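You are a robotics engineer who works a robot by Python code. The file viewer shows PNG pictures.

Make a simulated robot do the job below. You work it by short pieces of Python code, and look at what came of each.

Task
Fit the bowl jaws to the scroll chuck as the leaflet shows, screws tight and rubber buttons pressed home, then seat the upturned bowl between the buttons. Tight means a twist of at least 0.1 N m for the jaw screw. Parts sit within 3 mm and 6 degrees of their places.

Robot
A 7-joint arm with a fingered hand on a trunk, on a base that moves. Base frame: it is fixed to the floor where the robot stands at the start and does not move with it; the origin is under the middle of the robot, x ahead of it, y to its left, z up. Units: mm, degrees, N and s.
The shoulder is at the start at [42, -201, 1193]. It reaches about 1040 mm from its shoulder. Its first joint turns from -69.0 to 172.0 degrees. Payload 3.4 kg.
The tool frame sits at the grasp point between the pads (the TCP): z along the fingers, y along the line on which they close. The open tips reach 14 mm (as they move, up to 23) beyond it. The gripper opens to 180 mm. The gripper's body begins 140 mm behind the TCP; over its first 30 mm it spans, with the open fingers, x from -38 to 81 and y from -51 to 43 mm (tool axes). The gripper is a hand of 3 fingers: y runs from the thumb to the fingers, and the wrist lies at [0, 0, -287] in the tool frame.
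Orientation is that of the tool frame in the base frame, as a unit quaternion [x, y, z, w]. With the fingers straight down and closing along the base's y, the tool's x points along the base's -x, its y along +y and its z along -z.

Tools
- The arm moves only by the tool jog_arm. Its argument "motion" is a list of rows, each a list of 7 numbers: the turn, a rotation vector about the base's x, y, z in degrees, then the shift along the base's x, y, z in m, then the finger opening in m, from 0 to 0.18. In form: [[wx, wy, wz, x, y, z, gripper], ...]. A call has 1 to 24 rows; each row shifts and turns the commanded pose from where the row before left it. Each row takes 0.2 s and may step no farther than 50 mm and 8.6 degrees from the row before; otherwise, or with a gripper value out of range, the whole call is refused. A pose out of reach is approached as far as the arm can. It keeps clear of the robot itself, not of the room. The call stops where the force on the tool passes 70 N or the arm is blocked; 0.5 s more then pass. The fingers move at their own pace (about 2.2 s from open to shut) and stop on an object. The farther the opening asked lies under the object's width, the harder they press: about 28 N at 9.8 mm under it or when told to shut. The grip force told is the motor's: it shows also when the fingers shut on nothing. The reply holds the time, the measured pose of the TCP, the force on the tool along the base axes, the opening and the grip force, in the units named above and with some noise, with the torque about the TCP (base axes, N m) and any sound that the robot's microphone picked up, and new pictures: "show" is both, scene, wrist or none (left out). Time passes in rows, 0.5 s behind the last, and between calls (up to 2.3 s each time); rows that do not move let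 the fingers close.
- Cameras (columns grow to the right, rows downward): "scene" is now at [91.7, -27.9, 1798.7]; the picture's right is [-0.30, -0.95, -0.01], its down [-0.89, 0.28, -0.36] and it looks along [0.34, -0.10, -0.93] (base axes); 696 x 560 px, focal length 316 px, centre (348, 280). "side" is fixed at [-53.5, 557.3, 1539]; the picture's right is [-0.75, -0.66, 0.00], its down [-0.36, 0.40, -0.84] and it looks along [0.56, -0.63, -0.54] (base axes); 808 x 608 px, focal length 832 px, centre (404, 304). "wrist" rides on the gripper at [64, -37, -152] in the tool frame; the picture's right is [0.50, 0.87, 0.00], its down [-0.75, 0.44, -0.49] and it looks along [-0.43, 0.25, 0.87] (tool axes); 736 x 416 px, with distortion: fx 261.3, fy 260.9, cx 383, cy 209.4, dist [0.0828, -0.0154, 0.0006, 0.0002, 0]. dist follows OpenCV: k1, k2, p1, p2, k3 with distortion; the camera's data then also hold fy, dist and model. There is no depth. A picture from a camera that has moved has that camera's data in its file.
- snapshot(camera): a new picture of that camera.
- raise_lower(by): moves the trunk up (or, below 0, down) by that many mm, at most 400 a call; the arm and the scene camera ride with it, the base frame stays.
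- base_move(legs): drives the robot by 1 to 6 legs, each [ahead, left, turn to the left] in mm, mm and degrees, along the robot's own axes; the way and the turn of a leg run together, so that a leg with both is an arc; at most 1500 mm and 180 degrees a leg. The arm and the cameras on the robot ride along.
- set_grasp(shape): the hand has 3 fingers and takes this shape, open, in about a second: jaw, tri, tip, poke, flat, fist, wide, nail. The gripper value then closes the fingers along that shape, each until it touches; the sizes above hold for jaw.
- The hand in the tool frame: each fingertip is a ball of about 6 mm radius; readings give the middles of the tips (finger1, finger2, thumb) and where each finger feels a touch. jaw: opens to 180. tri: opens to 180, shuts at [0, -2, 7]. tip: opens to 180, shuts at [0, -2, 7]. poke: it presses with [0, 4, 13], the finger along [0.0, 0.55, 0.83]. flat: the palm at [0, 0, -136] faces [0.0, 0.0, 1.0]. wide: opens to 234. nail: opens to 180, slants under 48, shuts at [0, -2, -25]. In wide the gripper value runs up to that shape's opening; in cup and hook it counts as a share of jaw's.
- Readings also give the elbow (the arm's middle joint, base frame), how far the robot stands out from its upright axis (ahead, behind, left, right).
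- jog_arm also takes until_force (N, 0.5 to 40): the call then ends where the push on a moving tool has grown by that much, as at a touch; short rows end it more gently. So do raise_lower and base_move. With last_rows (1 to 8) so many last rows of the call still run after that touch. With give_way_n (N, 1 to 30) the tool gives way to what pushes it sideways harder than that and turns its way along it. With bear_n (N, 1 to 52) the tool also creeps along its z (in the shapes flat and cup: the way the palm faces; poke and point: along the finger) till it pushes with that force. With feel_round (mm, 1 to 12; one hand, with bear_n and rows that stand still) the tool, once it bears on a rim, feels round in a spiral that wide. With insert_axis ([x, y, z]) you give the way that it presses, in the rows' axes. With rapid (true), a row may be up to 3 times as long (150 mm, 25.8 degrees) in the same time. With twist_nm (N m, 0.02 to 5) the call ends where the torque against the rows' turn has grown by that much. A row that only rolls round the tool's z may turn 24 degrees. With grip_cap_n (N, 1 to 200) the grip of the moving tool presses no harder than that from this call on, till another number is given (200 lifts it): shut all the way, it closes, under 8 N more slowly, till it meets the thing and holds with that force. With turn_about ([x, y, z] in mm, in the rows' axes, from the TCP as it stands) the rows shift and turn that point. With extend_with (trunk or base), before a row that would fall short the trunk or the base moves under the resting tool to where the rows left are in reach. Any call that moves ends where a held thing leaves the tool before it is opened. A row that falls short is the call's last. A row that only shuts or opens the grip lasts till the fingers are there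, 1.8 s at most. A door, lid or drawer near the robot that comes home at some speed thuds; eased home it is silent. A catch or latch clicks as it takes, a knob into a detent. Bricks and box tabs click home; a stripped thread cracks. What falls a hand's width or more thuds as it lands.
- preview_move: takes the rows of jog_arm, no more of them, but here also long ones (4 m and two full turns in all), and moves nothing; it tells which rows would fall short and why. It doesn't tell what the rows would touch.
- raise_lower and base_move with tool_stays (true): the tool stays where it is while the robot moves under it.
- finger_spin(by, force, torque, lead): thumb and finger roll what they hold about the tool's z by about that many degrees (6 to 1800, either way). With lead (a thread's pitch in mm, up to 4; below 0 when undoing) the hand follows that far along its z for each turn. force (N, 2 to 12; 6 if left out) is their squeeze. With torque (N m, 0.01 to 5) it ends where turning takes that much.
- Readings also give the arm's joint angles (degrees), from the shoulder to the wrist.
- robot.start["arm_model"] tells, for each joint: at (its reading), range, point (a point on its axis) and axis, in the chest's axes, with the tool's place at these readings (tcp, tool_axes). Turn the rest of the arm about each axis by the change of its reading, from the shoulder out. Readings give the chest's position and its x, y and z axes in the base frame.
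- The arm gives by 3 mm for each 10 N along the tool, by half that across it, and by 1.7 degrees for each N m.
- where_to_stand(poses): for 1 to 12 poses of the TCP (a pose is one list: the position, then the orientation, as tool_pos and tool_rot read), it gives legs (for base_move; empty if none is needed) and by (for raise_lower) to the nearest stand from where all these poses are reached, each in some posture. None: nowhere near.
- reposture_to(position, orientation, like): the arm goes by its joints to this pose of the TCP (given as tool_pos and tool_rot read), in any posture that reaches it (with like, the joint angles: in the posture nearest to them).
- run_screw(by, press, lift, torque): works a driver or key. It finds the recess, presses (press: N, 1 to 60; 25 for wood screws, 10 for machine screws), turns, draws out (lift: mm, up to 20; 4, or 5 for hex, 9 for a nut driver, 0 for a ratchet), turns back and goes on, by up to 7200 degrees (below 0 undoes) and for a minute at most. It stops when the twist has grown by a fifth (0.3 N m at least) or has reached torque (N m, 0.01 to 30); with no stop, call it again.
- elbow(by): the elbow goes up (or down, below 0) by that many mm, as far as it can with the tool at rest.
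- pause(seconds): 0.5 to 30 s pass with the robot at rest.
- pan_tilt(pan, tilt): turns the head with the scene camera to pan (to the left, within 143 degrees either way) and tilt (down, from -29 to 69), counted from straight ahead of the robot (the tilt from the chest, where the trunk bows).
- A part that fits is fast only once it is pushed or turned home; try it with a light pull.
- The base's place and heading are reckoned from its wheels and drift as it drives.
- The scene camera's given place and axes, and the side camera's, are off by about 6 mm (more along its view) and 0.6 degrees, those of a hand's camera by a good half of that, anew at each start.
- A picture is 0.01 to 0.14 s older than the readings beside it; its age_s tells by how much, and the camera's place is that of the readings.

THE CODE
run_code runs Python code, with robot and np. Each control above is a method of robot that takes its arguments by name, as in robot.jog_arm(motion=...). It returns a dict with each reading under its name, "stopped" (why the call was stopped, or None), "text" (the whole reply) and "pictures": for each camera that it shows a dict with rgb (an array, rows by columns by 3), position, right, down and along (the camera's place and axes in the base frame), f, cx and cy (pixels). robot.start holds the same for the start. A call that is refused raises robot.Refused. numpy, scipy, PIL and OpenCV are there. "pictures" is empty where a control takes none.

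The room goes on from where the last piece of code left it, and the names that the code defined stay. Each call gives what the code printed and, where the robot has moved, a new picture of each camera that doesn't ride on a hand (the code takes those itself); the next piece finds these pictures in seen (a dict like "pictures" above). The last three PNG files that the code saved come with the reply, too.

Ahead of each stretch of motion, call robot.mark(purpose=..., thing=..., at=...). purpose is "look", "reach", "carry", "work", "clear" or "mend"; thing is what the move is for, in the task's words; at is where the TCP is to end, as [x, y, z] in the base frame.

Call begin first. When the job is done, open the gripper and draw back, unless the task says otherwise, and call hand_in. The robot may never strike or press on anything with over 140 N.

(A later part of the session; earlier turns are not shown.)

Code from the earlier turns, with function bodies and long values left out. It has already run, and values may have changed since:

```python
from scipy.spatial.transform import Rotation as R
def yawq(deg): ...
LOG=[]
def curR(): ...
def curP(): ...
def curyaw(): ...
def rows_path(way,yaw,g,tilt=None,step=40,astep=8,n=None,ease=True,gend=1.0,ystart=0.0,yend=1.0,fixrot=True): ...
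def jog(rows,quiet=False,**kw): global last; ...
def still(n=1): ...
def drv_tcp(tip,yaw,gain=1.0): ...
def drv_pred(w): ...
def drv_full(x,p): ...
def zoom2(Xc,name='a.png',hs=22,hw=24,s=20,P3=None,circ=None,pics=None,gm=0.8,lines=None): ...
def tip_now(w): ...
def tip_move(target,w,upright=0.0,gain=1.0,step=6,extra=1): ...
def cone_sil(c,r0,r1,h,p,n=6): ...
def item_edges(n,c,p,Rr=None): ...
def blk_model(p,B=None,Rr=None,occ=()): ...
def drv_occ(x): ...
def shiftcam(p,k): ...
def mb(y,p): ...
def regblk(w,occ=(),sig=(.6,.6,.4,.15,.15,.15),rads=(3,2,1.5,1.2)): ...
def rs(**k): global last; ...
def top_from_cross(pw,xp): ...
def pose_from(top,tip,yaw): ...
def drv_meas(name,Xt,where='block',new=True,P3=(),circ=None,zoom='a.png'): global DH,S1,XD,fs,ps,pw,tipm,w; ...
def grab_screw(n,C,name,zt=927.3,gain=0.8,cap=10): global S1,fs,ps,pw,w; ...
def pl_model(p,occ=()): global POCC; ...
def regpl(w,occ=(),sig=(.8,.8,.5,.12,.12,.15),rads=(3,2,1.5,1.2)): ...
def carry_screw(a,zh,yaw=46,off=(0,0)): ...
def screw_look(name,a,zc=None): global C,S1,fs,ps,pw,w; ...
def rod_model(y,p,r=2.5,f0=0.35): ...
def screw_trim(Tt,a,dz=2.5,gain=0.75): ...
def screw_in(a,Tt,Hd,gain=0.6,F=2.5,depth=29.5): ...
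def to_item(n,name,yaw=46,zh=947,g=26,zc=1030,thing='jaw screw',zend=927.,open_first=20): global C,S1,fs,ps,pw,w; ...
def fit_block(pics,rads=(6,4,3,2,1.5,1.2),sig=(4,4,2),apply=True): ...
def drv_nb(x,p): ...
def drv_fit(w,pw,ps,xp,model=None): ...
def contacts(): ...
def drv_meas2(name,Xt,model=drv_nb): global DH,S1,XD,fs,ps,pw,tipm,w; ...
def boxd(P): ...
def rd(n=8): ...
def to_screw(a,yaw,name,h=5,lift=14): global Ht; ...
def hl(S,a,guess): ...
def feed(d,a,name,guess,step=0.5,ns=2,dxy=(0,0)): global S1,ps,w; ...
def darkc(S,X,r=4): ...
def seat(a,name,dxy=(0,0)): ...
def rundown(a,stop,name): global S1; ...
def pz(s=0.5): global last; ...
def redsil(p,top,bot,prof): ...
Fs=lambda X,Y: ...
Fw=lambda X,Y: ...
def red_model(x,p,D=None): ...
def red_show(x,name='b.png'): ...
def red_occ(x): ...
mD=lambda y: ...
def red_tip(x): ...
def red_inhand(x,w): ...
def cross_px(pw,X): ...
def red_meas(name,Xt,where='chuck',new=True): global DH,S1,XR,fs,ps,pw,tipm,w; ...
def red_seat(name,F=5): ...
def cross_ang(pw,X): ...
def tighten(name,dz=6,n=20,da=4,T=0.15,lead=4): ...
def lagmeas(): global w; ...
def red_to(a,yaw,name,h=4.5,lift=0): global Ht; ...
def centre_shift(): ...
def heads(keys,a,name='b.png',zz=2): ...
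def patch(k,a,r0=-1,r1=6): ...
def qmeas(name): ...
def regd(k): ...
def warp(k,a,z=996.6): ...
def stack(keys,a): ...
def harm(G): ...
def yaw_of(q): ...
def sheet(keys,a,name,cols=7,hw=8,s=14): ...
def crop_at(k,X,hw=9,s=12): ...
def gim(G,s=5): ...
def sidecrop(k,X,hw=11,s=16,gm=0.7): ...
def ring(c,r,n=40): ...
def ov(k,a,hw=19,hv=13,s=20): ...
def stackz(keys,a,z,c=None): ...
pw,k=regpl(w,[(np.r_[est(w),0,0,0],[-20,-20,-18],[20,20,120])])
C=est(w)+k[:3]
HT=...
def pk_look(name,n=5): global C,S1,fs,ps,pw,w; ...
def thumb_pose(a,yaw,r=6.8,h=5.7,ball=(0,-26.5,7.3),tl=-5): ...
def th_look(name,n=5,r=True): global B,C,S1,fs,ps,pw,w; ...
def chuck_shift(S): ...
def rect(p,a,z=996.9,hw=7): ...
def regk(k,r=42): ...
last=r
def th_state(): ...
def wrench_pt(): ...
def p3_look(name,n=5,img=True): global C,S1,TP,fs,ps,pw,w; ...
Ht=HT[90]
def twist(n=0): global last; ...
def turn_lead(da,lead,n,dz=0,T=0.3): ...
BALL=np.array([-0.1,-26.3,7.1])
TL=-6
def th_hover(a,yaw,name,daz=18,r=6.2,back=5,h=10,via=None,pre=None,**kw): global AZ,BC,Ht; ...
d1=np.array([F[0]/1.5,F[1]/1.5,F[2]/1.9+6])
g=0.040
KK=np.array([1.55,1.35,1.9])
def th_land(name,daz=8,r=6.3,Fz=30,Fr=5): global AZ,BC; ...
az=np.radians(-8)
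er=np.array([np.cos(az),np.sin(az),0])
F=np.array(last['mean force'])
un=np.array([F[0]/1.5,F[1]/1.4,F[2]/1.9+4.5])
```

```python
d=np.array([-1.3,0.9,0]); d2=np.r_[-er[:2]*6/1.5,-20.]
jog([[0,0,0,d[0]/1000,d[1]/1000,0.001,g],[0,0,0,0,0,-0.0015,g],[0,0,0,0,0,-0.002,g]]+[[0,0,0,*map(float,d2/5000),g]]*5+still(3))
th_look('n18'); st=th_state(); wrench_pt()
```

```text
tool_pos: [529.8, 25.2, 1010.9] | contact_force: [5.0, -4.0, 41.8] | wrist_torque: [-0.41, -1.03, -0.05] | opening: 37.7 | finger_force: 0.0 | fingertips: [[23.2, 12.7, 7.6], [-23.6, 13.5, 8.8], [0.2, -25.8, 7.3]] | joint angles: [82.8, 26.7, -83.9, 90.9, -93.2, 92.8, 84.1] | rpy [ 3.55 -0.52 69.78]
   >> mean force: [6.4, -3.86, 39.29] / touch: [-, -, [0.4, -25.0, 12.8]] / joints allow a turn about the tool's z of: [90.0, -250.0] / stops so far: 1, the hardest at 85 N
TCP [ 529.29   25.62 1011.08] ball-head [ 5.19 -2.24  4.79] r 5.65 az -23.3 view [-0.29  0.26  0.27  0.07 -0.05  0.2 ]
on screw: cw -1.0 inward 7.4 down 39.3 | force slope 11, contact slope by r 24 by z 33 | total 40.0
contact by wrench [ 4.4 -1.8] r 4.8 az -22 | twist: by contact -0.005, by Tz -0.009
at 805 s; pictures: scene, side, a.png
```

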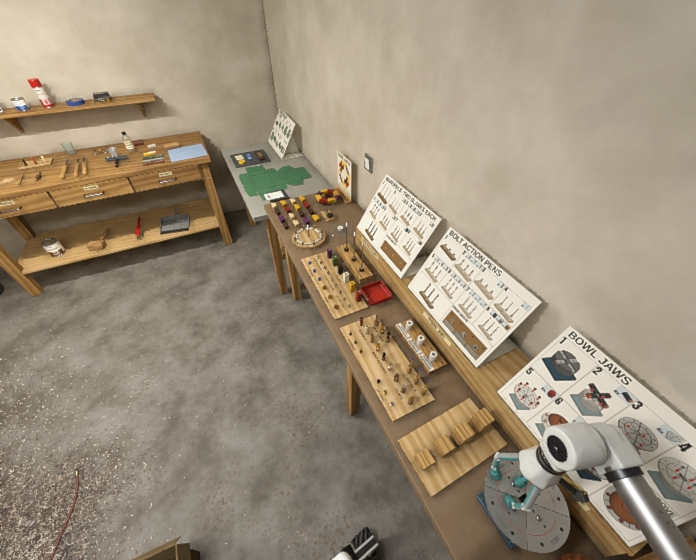

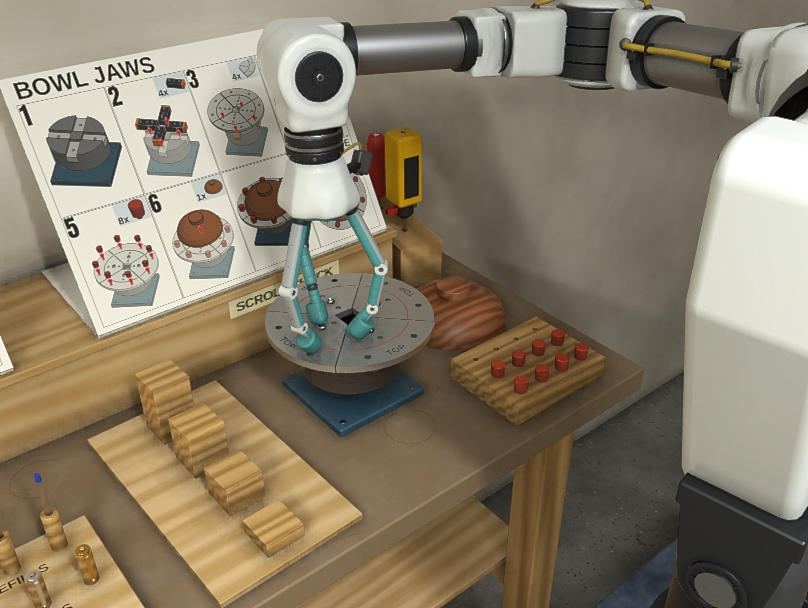

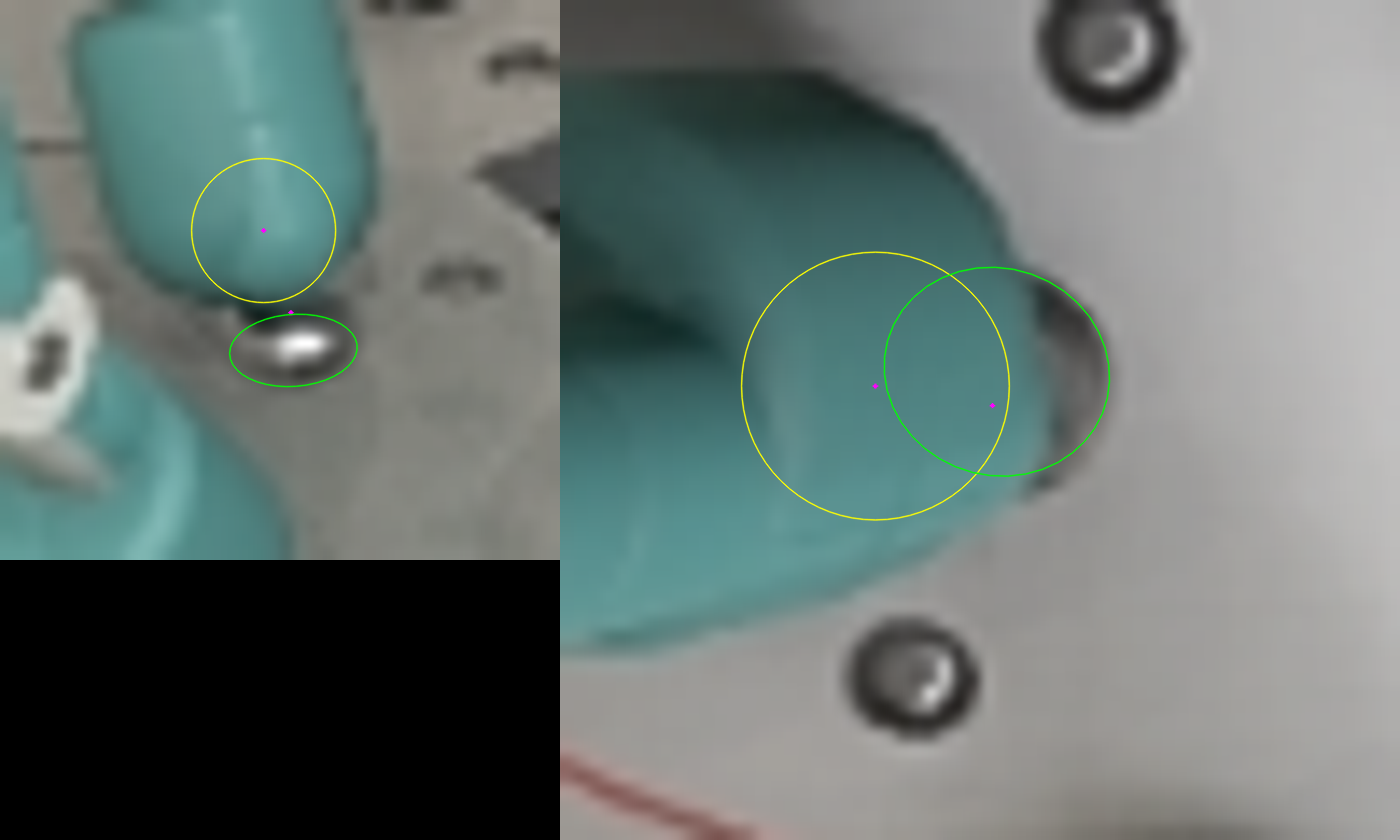

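```python
def th_az():
    F=np.array(last['contact_force'],float); T=np.array(last['wrist_torque'],float)*1000; z=Ht[2]-0.5-C[2]
    p=np.array([(z*F[0]-T[1])/F[2],(T[0]+z*F[1])/F[2]])+C[:2]-Ht[:2]; q=(p+(B-Ht)[:2])/2
    return np.arctan2(q[1],q[0]),np.hypot(*q)
def th_step(name,dth,Ft,Fr,Fz,n=None,np_=0):
    F=np.array(last.get('mean force',last['contact_force']),float); az,r=th_az(); n=n or max(4,int(abs(dth)/4))
    er0=np.array([np.cos(az),np.sin(az)]); et0=np.array([np.sin(az),-np.cos(az)]); f0=np.array([-F[:2]@et0,F[:2]@er0,F[2]]); f1=np.array([Ft,Fr,Fz],float)
    def tool_force(s):
        a_=az+np.radians(dth)*s; f=f0+(f1-f0)*np.array([s,s,min(1,s*1.6)])
        return np.r_[-f[0]*np.array([np.sin(a_),-np.cos(a_)])+f[1]*np.array([np.cos(a_),np.sin(a_)]),f[2]]
    rows=[]
    for i in range(n):
        d=-(tool_force((i+1)/n)-tool_force(i/n))/KK; rows.append([0,0,dth/n,*map(float,d/1000),g])
    jog(rows+still(3),turn_about=[float(v) for v in (Ht-C)])
    th_look(name); st=th_state(); wrench_pt(); az2,r2=th_az(); print('az %.0f -> %.0f, r %.1f, hand %.0f'%(np.degrees(az),np.degrees(az2),r2,curyaw()))
    if np_: twist(np_)
th_step('n19',-28,8,8,45)
```

```text
tool_pos: [532.8, 35.0, 1011.1] | contact_force: [9.5, -0.1, 45.4] | wrist_torque: [-0.86, -0.89, 0.14] | opening: 39.8 | finger_force: 0.0 | fingertips: [[23.2, 12.7, 7.6], [-23.6, 13.5, 8.8], [-0.1, -26.3, 7.3]] | joint angles: [81.9, 27.2, -82.7, 91.9, -94.5, 91.3, 112.0] | rpy [ 3.83 -1.23 42.05]
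   >> mean force: [9.72, -0.45, 45.55] / touch: [-, -, [-0.6, -26.2, 11.9]] / joints allow a turn about the tool's z of: [60.0, -280.0] / stops so far: 1, the hardest at 85 N
TCP [ 533.3    34.23 1010.96] ball-head [ 2.97 -3.69  4.52] r 4.74 az -51.2 view [ 0.37 -0.82 -0.13  0.04  0.02  0.15]
on screw: cw 7.3 inward 6.4 down 45.5 | force slope 8, contact slope by r 18 by z 36 | total 46.6
contact by wrench [ 2.1 -3.7] r 4.2 az -60 | twist: by contact 0.035, by Tz -0.003
az -23 -> -55, r 4.5, hand 42
at 807 s; pictures: scene, side, a.png
```

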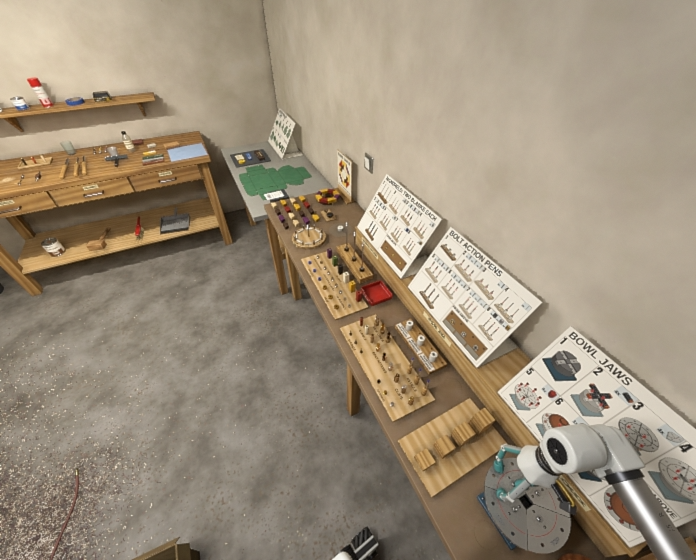

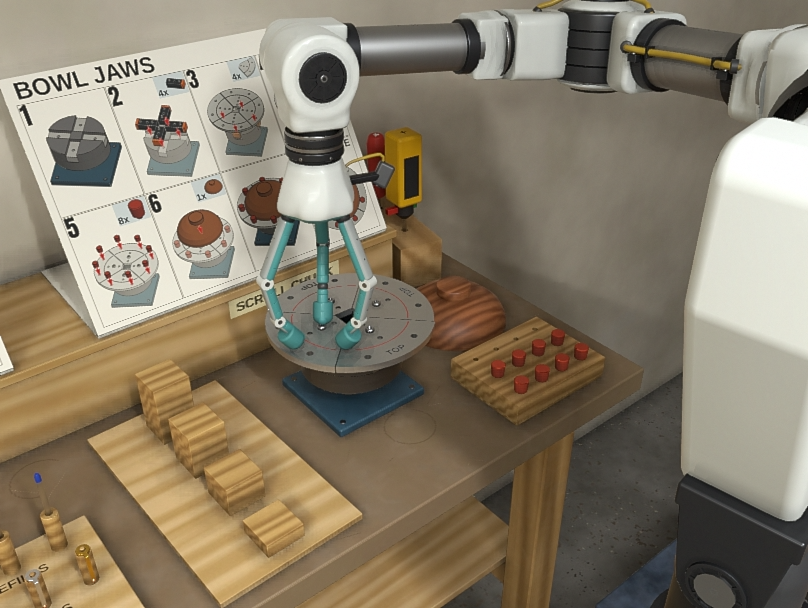

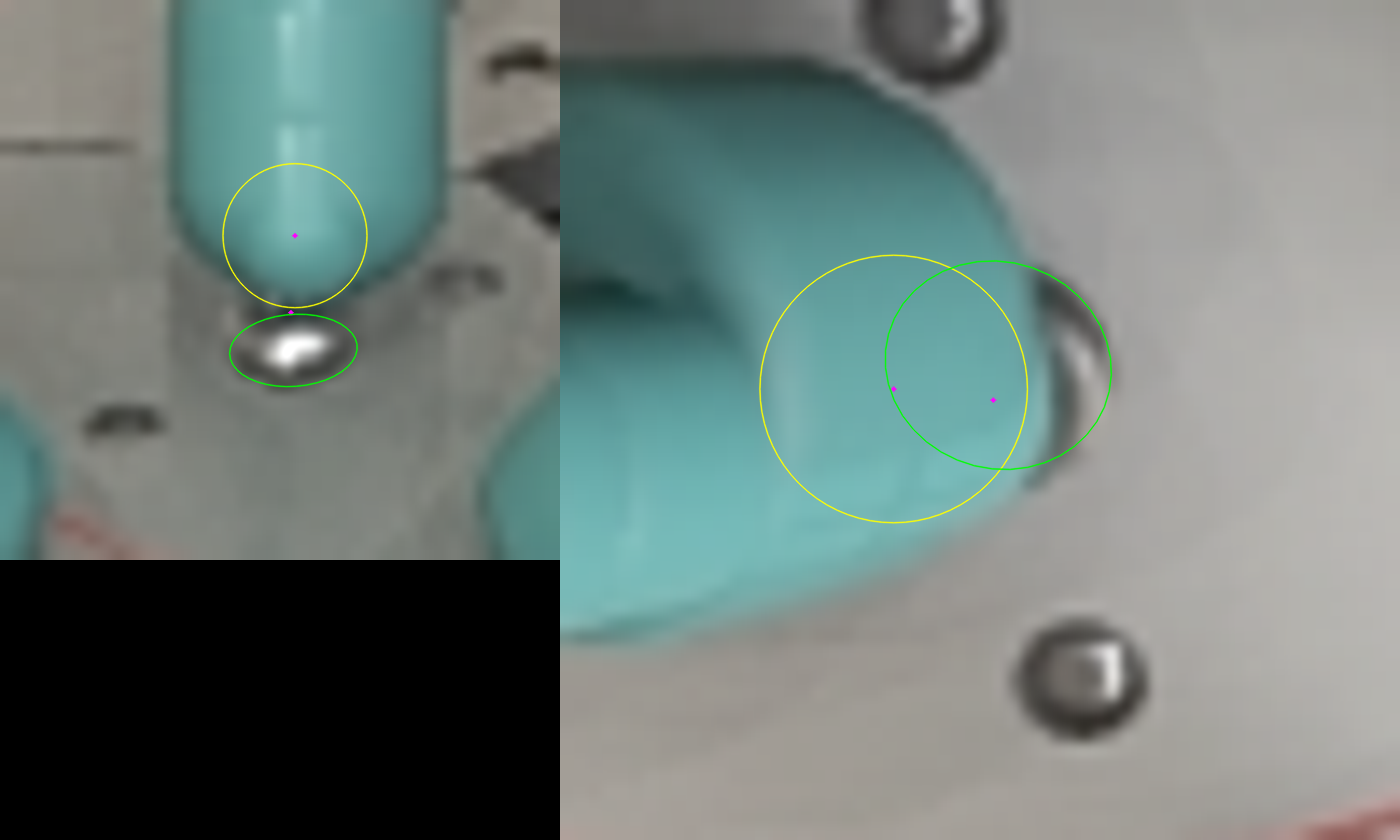

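```python
th_step('n20',-19,18,7,54,n=5,np_=2)
```

```text
tool_pos: [535.8, 38.7, 1011.5] | contact_force: [19.6, -1.4, 53.6] | wrist_torque: [-1.29, -0.84, 0.41] | opening: 40.0 | finger_force: 0.2 | fingertips: [[23.2, 12.7, 7.6], [-23.6, 13.5, 8.8], [-0.1, -26.3, 7.3]] | joint angles: [81.6, 27.3, -82.1, 93.2, -96.3, 90.6, 131.5] | rpy [ 3.69 -1.94 23.61]
   >> mean force: [20.07, -1.32, 52.93] / touch: [-, -, [0.1, -26.5, 11.9]] / joints allow a turn about the tool's z of: [40.0, -300.0] / stops so far: 1, the hardest at 85 N
TCP [ 537.67   38.07 1010.88] ball-head [ 0.56 -4.39  4.51] r 4.42 az -82.7 view [ 1.71 -0.67 -0.67 -0.03  0.14  0.1 ]
on screw: cw 19.7 inward 3.9 down 52.9 | force slope 4, contact slope by r 16 by z 36 | total 56.6
contact by wrench [ 0.4 -4.6] r 4.6 az -86 | twist: by contact 0.092, by Tz 0.050
az -55 -> -84, r 4.5, hand 24
F [19.9 -1.5 52.6] Tz [0.41, 0.43, 0.35] twist about the screw 0.033
at 810 s; pictures: scene, side, a.png
```

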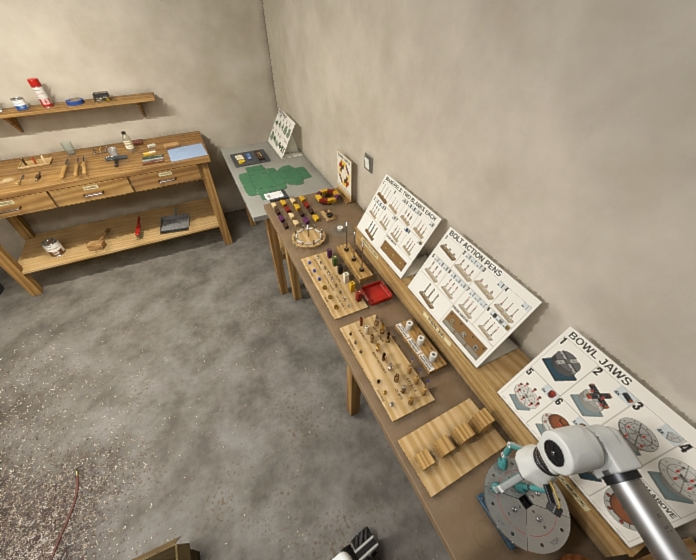

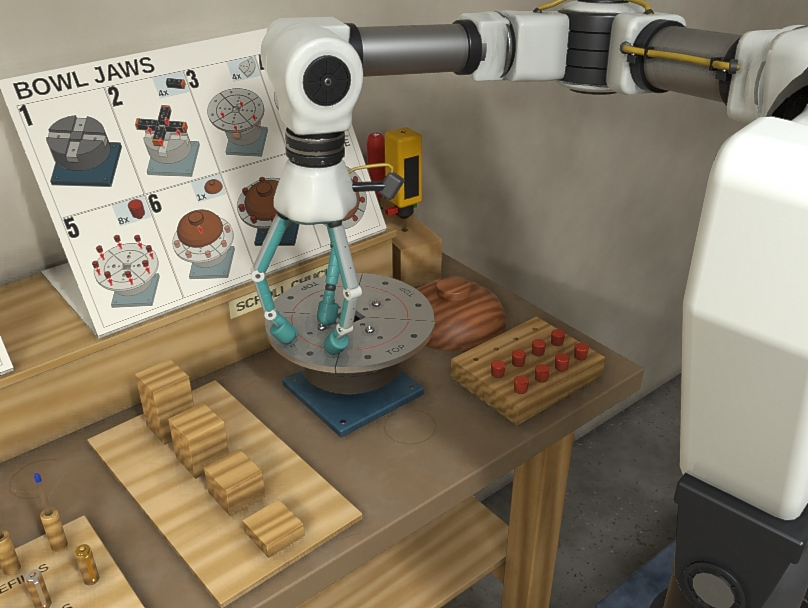

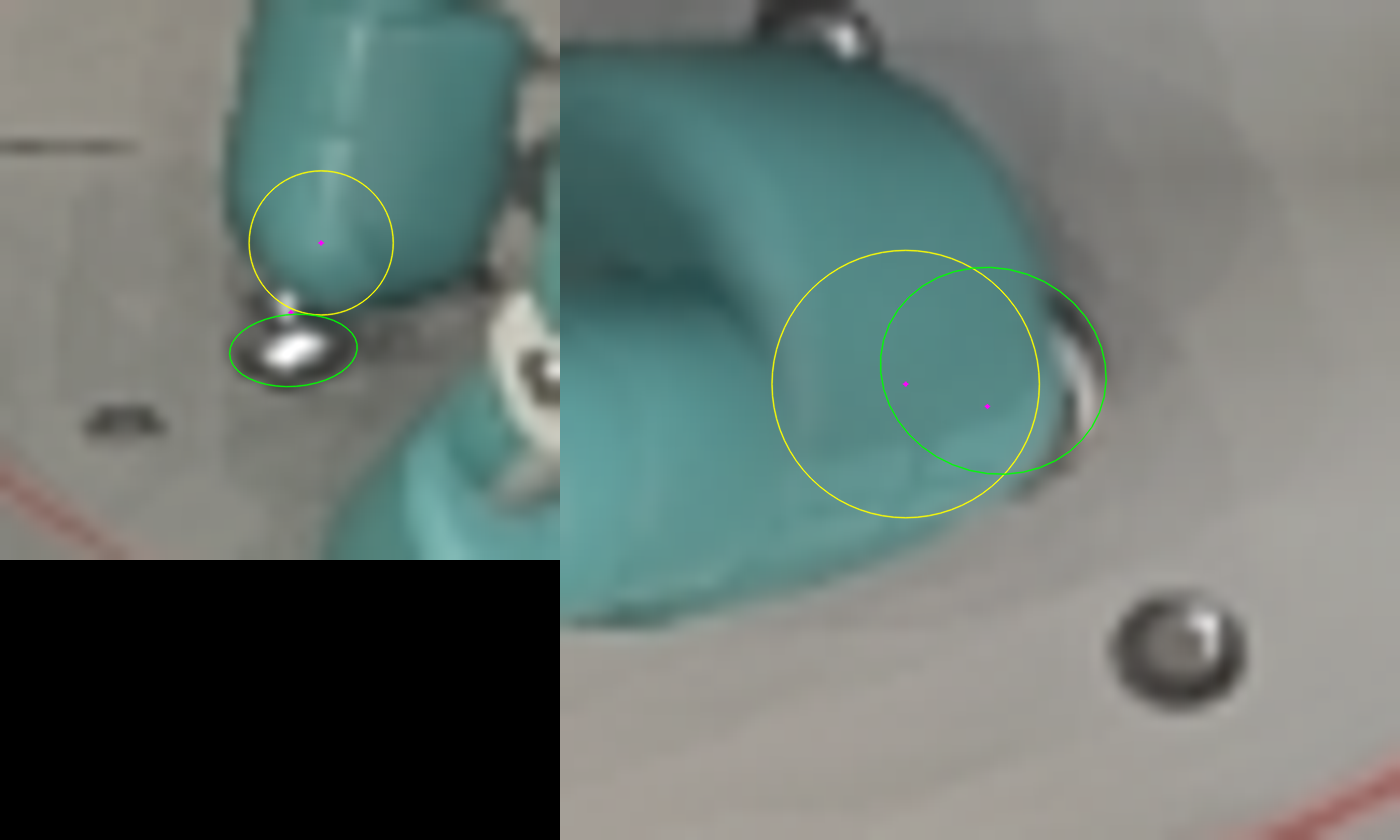

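```python
th_step('n21',-33,21,8,55,n=8,np_=3)
```

```text
tool_pos: [548.8, 44.0, 1010.7] | contact_force: [14.2, -18.9, 59.9] | wrist_torque: [-1.97, 0.07, 0.42] | opening: 39.9 | finger_force: 0.0 | fingertips: [[23.2, 12.7, 7.6], [-23.6, 13.5, 8.8], [0.3, -28.1, 8.2]] | joint angles: [81.9, 24.3, -82.2, 90.3, -98.5, 91.4, 164.5] | rpy [ 2.99 -1.36 -9.45]
   >> mean force: [13.82, -17.31, 59.61] / touch: [-, -, [-0.3, -28.9, 12.7]] / joints allow a turn about the tool's z of: [10.0, -330.0] / stops so far: 1, the hardest at 85 N
TCP [ 550.09   42.86 1011.33] ball-head [-2.32 -3.39  4.27] r 4.11 az -124.4 view [ 1.09 -1.34  0.25  0.09  0.02  0.03]
on screw: cw 21.2 inward 6.5 down 59.6 | force slope 6, contact slope by r 14 by z 39 | total 63.6
contact by wrench [-2.4 -4.4] r 5.0 az -118 | twist: by contact 0.102, by Tz 0.038
az -92 -> -120, r 4.6, hand -9
F [ 13.3 -19.4  59.2] Tz [0.42, 0.4, 0.41, 0.45] twist about the screw 0.058
at 814 s; pictures: scene, side, a.png
```

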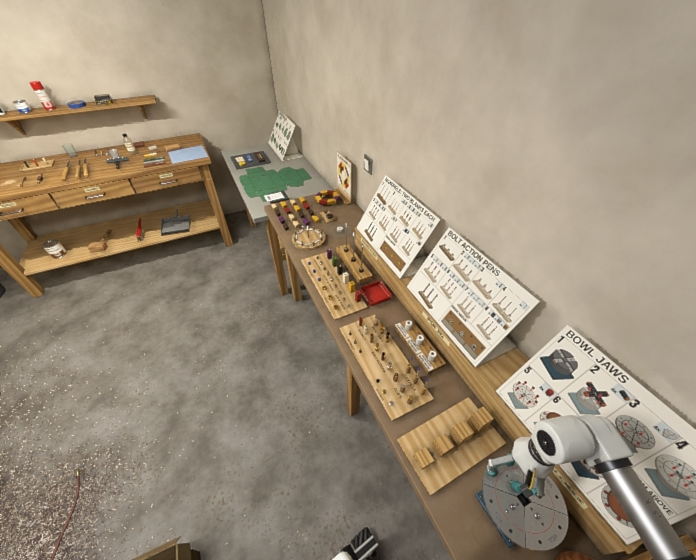

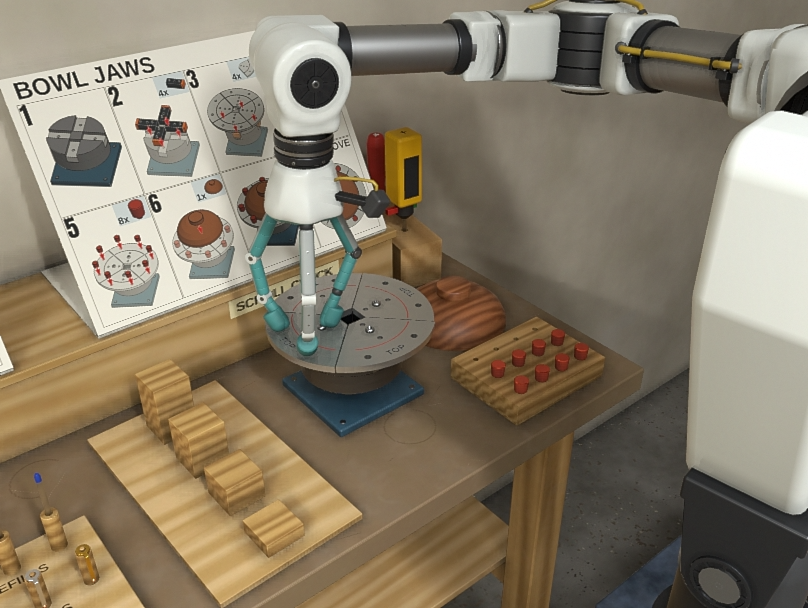

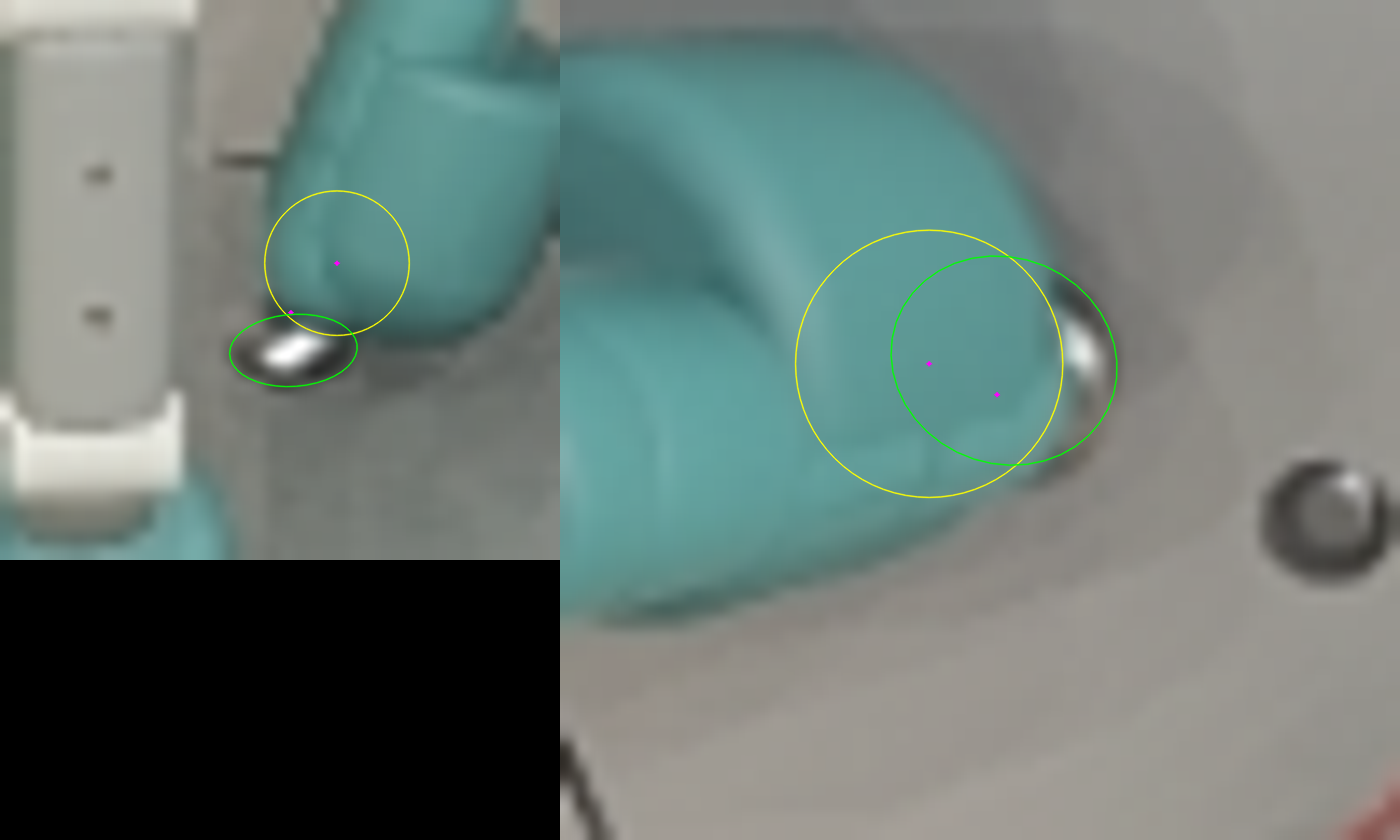

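```python
F=np.array(last.get('mean force',last['contact_force']),float)
d=F/np.array([1.5,1.4,1.9])
robot.mark(purpose='clear',thing='jaw screw',at=[float(v) for v in curP()+[0,0,8]])
rows=[[0,0,0,*map(float,d*np.array([1.1,1.1,1.0])/4000),g]]*3+[[0,0,0,*map(float,d*np.array([0.7,0.7,1.0])/4000),g]]+[[0,0,0,0,0,0.008,g]]+still(1)
jog(rows)
print(curP(),curyaw())
```

```text
tool_pos: [551.0, 35.9, 1019.4] | contact_force: [0.7, -0.9, 0.1] | wrist_torque: [-0.04, -0.02, -0.03] | opening: 38.9 | finger_force: 0.0 | fingertips: [[23.2, 12.7, 7.6], [-23.6, 13.5, 8.8], [0.1, -25.6, 6.8]] | joint angles: [81.4, 28.0, -80.3, 92.2, -96.1, 90.2, 162.9] | rpy [ 5.86  0.15 -9.76]
   >> joints allow a turn about the tool's z of: [10.0, -330.0] / stops so far: 1, the hardest at 85 N
[ 551.    35.9 1019.4] -9.757606605894578
at 816 s; pictures: scene, side
```

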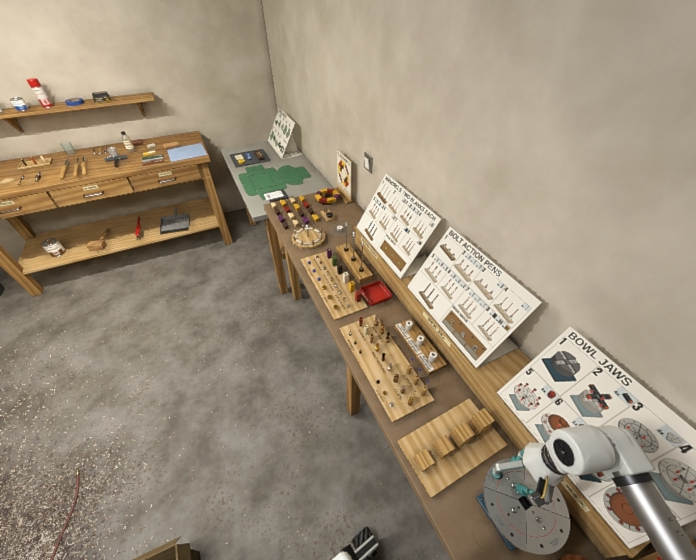

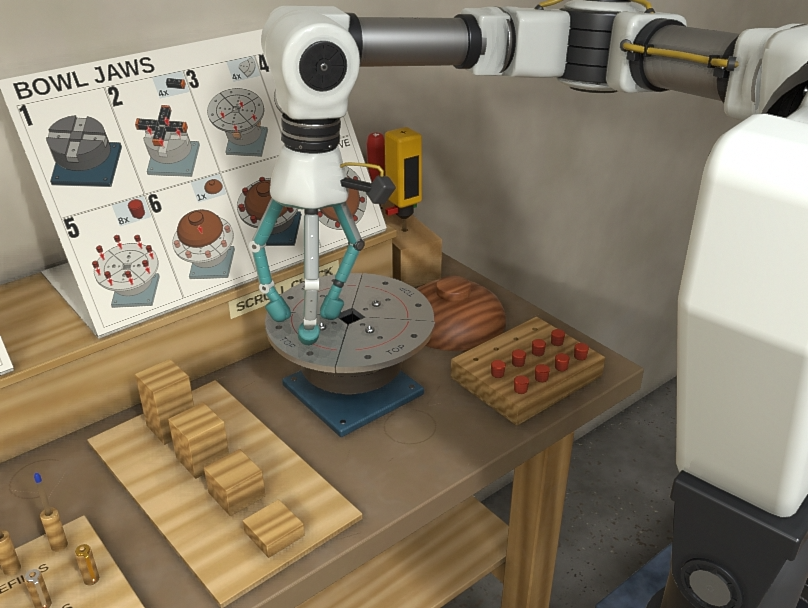

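```python
th_hover(90,110,'s90h2',daz=8,r=5.0,back=5,h=12)
```

```text
TCP [ 532.12   15.55 1020.08] ball-head [ 7.51  5.02 13.11] r 9.04 az 33.8 view [-0.07  0.43  0.13  0.12 -0.04  0.27]
cross (np.float64(9.3), np.float64(0.037))
at 820 s; pictures: scene, side, a.png
```

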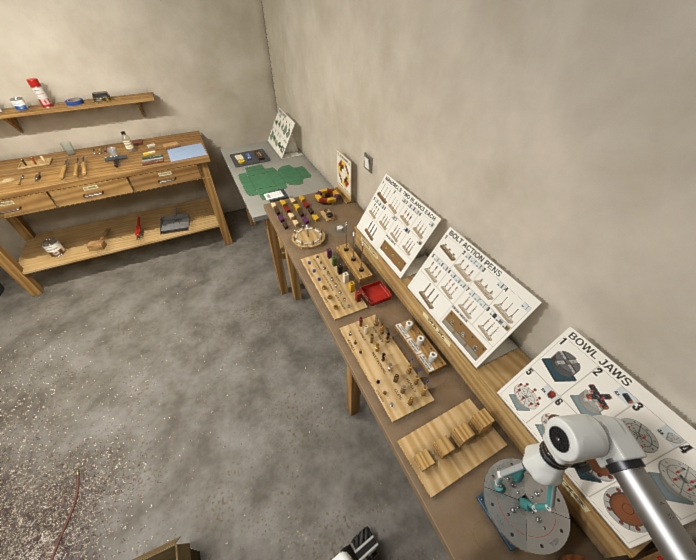

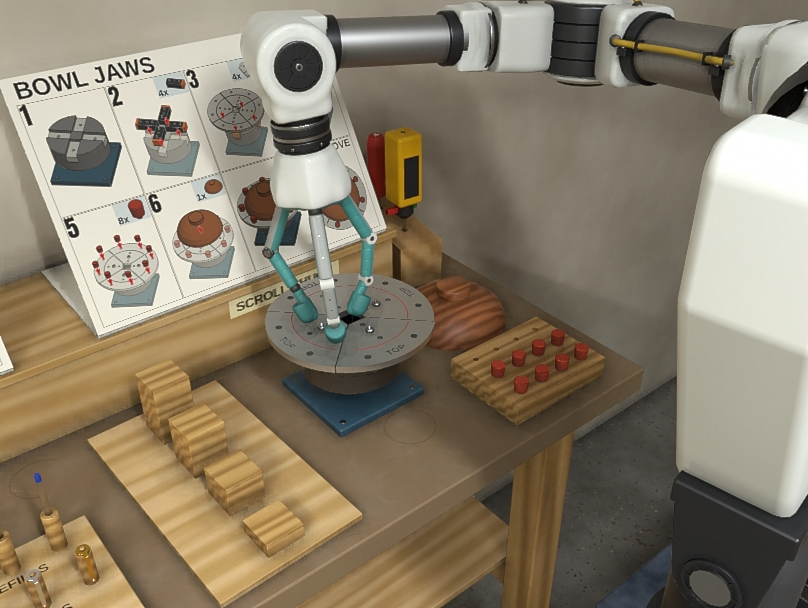

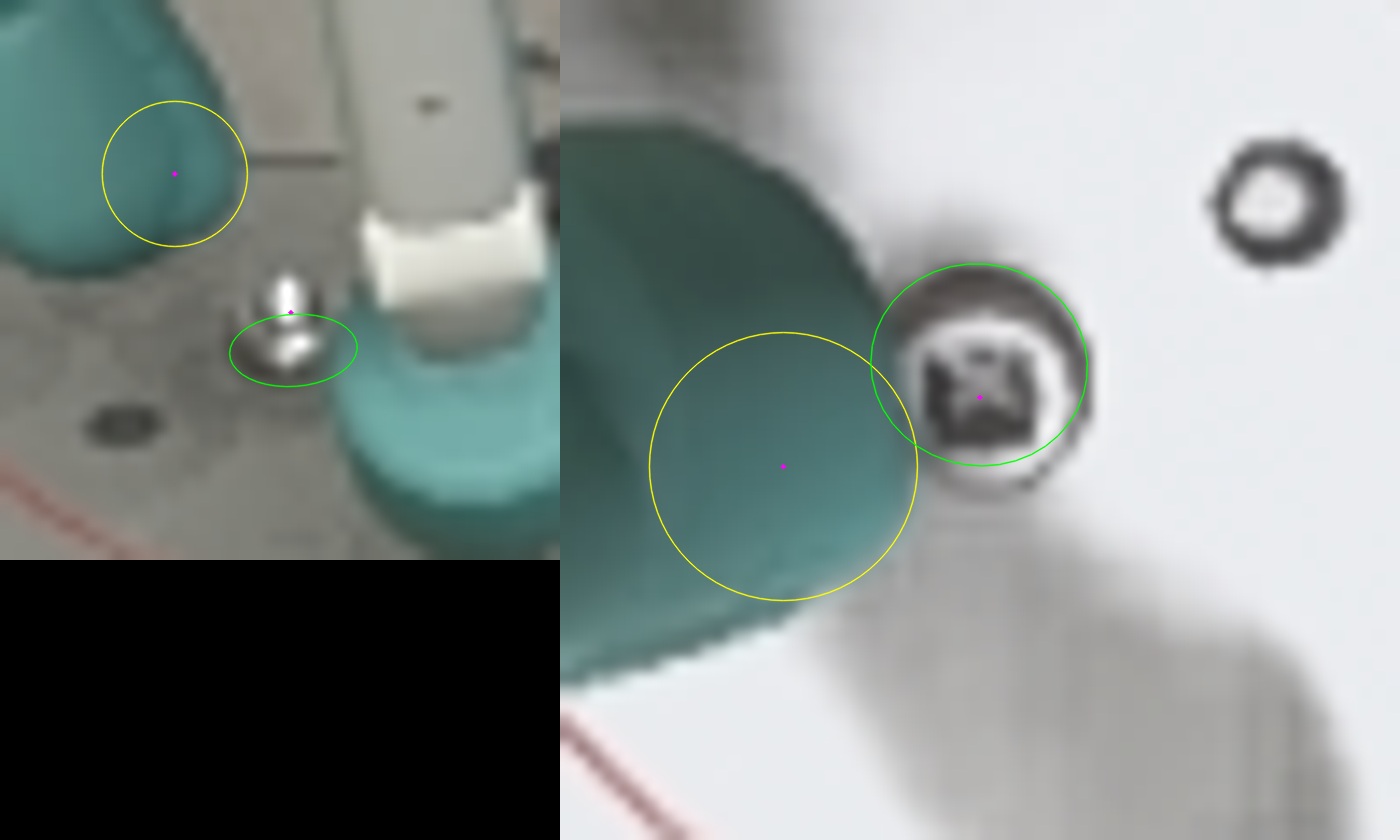

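```python
st=th_land('s90l2',daz=8,r=4.6,Fz=32,Fr=5)
```

```text
TCP [ 528.3    13.35 1017.16] ball-head [ 3.7   2.83 10.19] r 4.66 az 37.4 view [-0.44  0.43  0.35  0.1  -0.04  0.28]
error [-0.2  -1.07 -3.82]
tool_pos: [528.8, 12.0, 1012.3] | contact_force: [4.3, 0.6, 28.3] | wrist_torque: [0.22, -0.71, -0.07] | opening: 37.5 | finger_force: 0.2 | fingertips: [[23.2, 12.7, 7.6], [-23.6, 13.5, 8.8], [-0.4, -26.0, 6.6]] | joint angles: [82.8, 26.5, -83.9, 90.0, -93.8, 95.8, 43.3] | rpy [  4.3   -0.35 110.03]
   >> mean force: [4.33, 0.21, 27.01] / touch: [-, -, [0.2, -24.6, 12.8]] / joints allow a turn about the tool's z of: [130.0, -210.0] / stops so far: 1, the hardest at 85 N
TCP [ 528.71   12.53 1011.65] ball-head [4.65 2.66 5.72] r 5.36 az 29.8 view [-0.48  0.82 -0.69  0.1  -0.09  0.15]
on screw: cw -2.0 inward 3.9 down 27.0 | force slope 8, contact slope by r 22 by z 19 | total 27.4
contact by wrench [3.7 1. ] r 3.9 az 15 | twist: by contact -0.003, by Tz -0.054
at 823 s; pictures: scene, side, a.png
```

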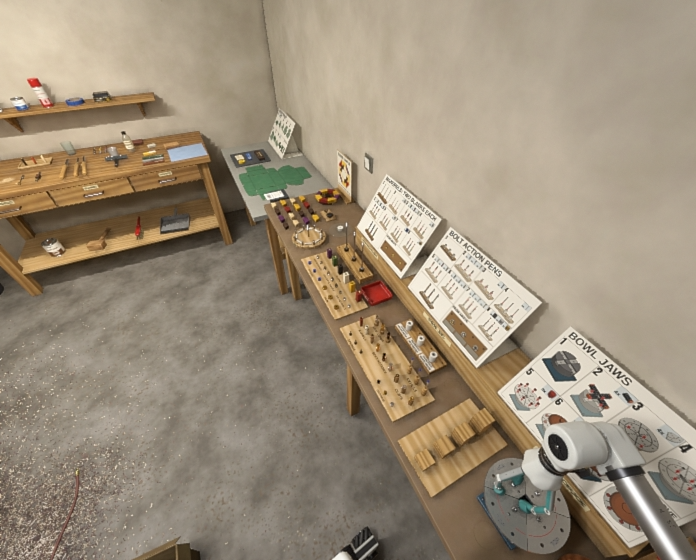

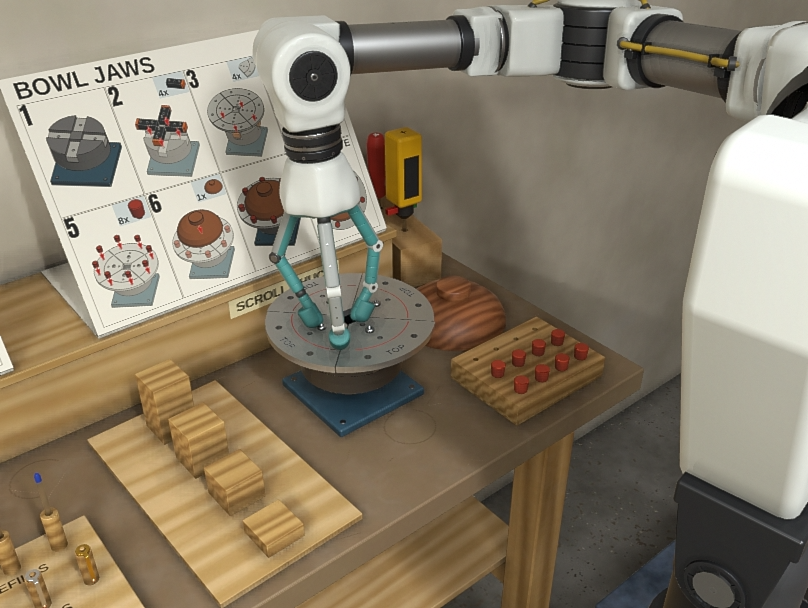

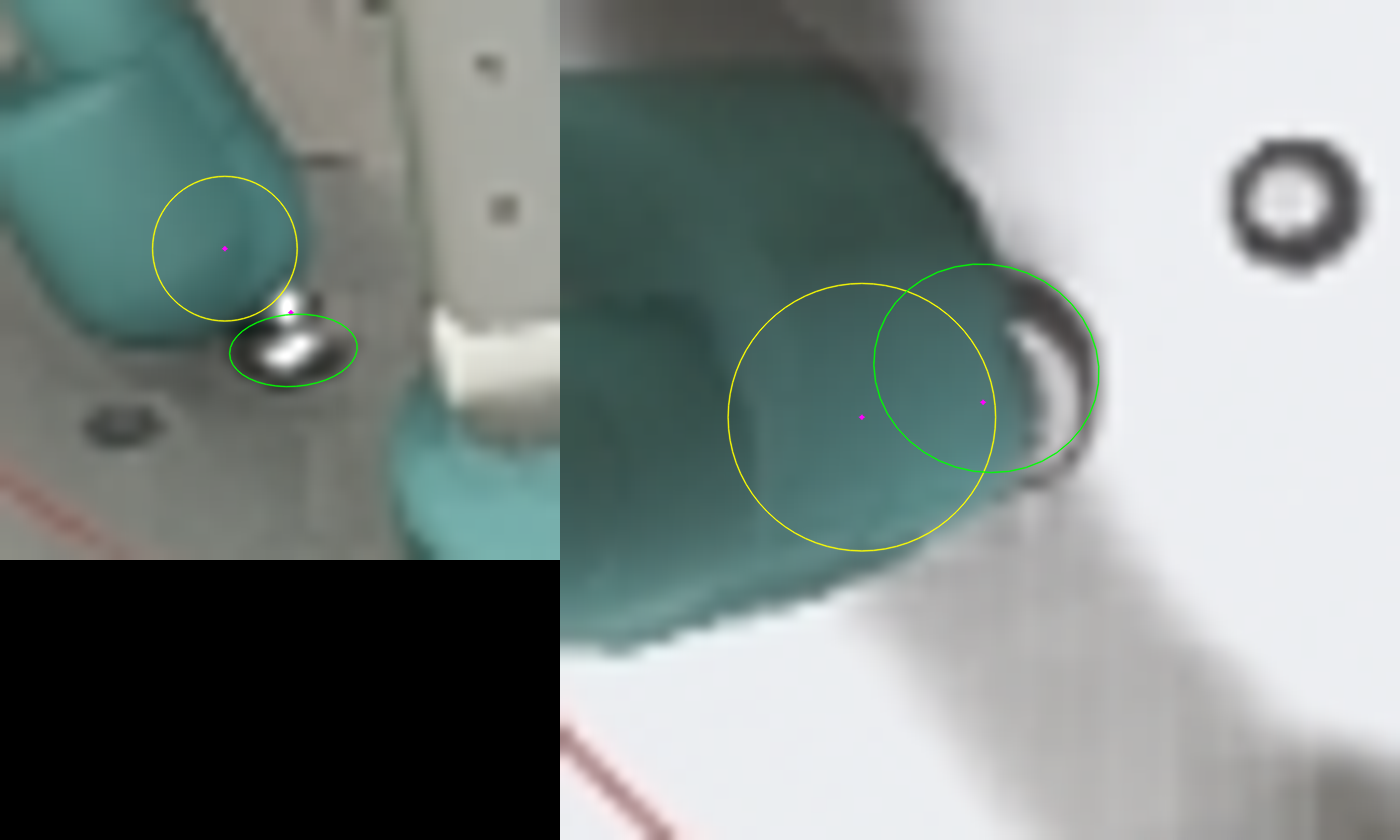

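```python
A=[]
for r_ in LOG[-260:]:
    try:
        F=np.array(r_['contact_force']); 
        if np.linalg.norm(F)<2.5 and r_.get('finger_force',0)<0.5: A.append([r_['clock'],*F,*r_['wrist_torque']])
    except Exception as e: pass
A=np.array(A); print(len(A)); print(A[-40:].mean(0).round(3),A[-40:].std(0).round(3)); print(A[-15:])
```

```text
48
[595.73   0.08   0.01   0.     0.    -0.    -0.01] [204.48   0.51   0.51   0.49   0.03   0.02   0.02]
[[733.7   -0.1   -0.1   -0.7   -0.02  -0.01   0.02]
 [749.7   -0.5    0.1   -0.8   -0.02  -0.01  -0.04]
 [759.    -0.7    0.5    0.2    0.02   0.01   0.  ]
 [761.6   -0.4    0.1   -0.1   -0.01   0.    -0.02]
 [769.9    0.1   -0.2    0.1    0.     0.    -0.01]
 [770.9    0.     0.9    0.3    0.    -0.01  -0.03]
 [780.    -0.6   -0.1    0.     0.    -0.01   0.02]
 [782.     0.1    0.    -0.5   -0.04   0.01   0.  ]
 [796.9    0.3    0.6    0.3   -0.03   0.    -0.01]
 [798.     0.6   -0.3   -0.4    0.    -0.03  -0.03]
 [799.    -0.2   -0.5   -0.2   -0.02  -0.02   0.  ]
 [802.3    0.4   -0.6    0.8    0.07  -0.02  -0.01]
 [816.     0.7   -0.9    0.1   -0.04  -0.02  -0.03]
 [819.8   -0.4   -0.4    0.     0.06   0.     0.  ]
 [820.7    0.7   -0.1    0.4    0.    -0.04  -0.01]]
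at 823 s; pictures: none, as the robot has not moved
```

```python
th_step('s90m1',-24,20,7,56,n=6,np_=2)
```

```text
tool_pos: [526.5, 19.6, 1008.8] | contact_force: [6.1, 18.2, 51.7] | wrist_torque: [0.12, -1.37, 0.41] | opening: 40.3 | finger_force: 0.1 | fingertips: [[23.2, 12.7, 7.6], [-23.6, 13.5, 8.8], [0.2, -24.4, 5.7]] | joint angles: [81.1, 29.0, -82.3, 92.3, -94.4, 93.0, 65.4] | rpy [ 2.89 -1.95 87.11]
   >> mean force: [6.1, 17.85, 52.44] / touch: [-, -, [0.1, -24.3, 10.8]] / joints allow a turn about the tool's z of: [110.0, -230.0] / stops so far: 1, the hardest at 85 N
TCP [ 527.35   19.11 1009.08] ball-head [ 3.6  -1.07  4.76] r 3.76 az -16.5 view [ 0.23 -0.35  0.04 -0.01 -0.12  0.19]
on screw: cw 18.8 inward 0.8 down 52.4 | force slope 1, contact slope by r 12 by z 33 | total 55.7
contact by wrench [ 4.6 -1.9] r 5.0 az -23 | twist: by contact 0.094, by Tz 0.037
az 23 -> -20, r 4.4, hand 87
F [ 6.4 18.  52.2] Tz [0.41, 0.43, 0.39] twist about the screw 0.041
at 826 s; pictures: scene, side, a.png
```

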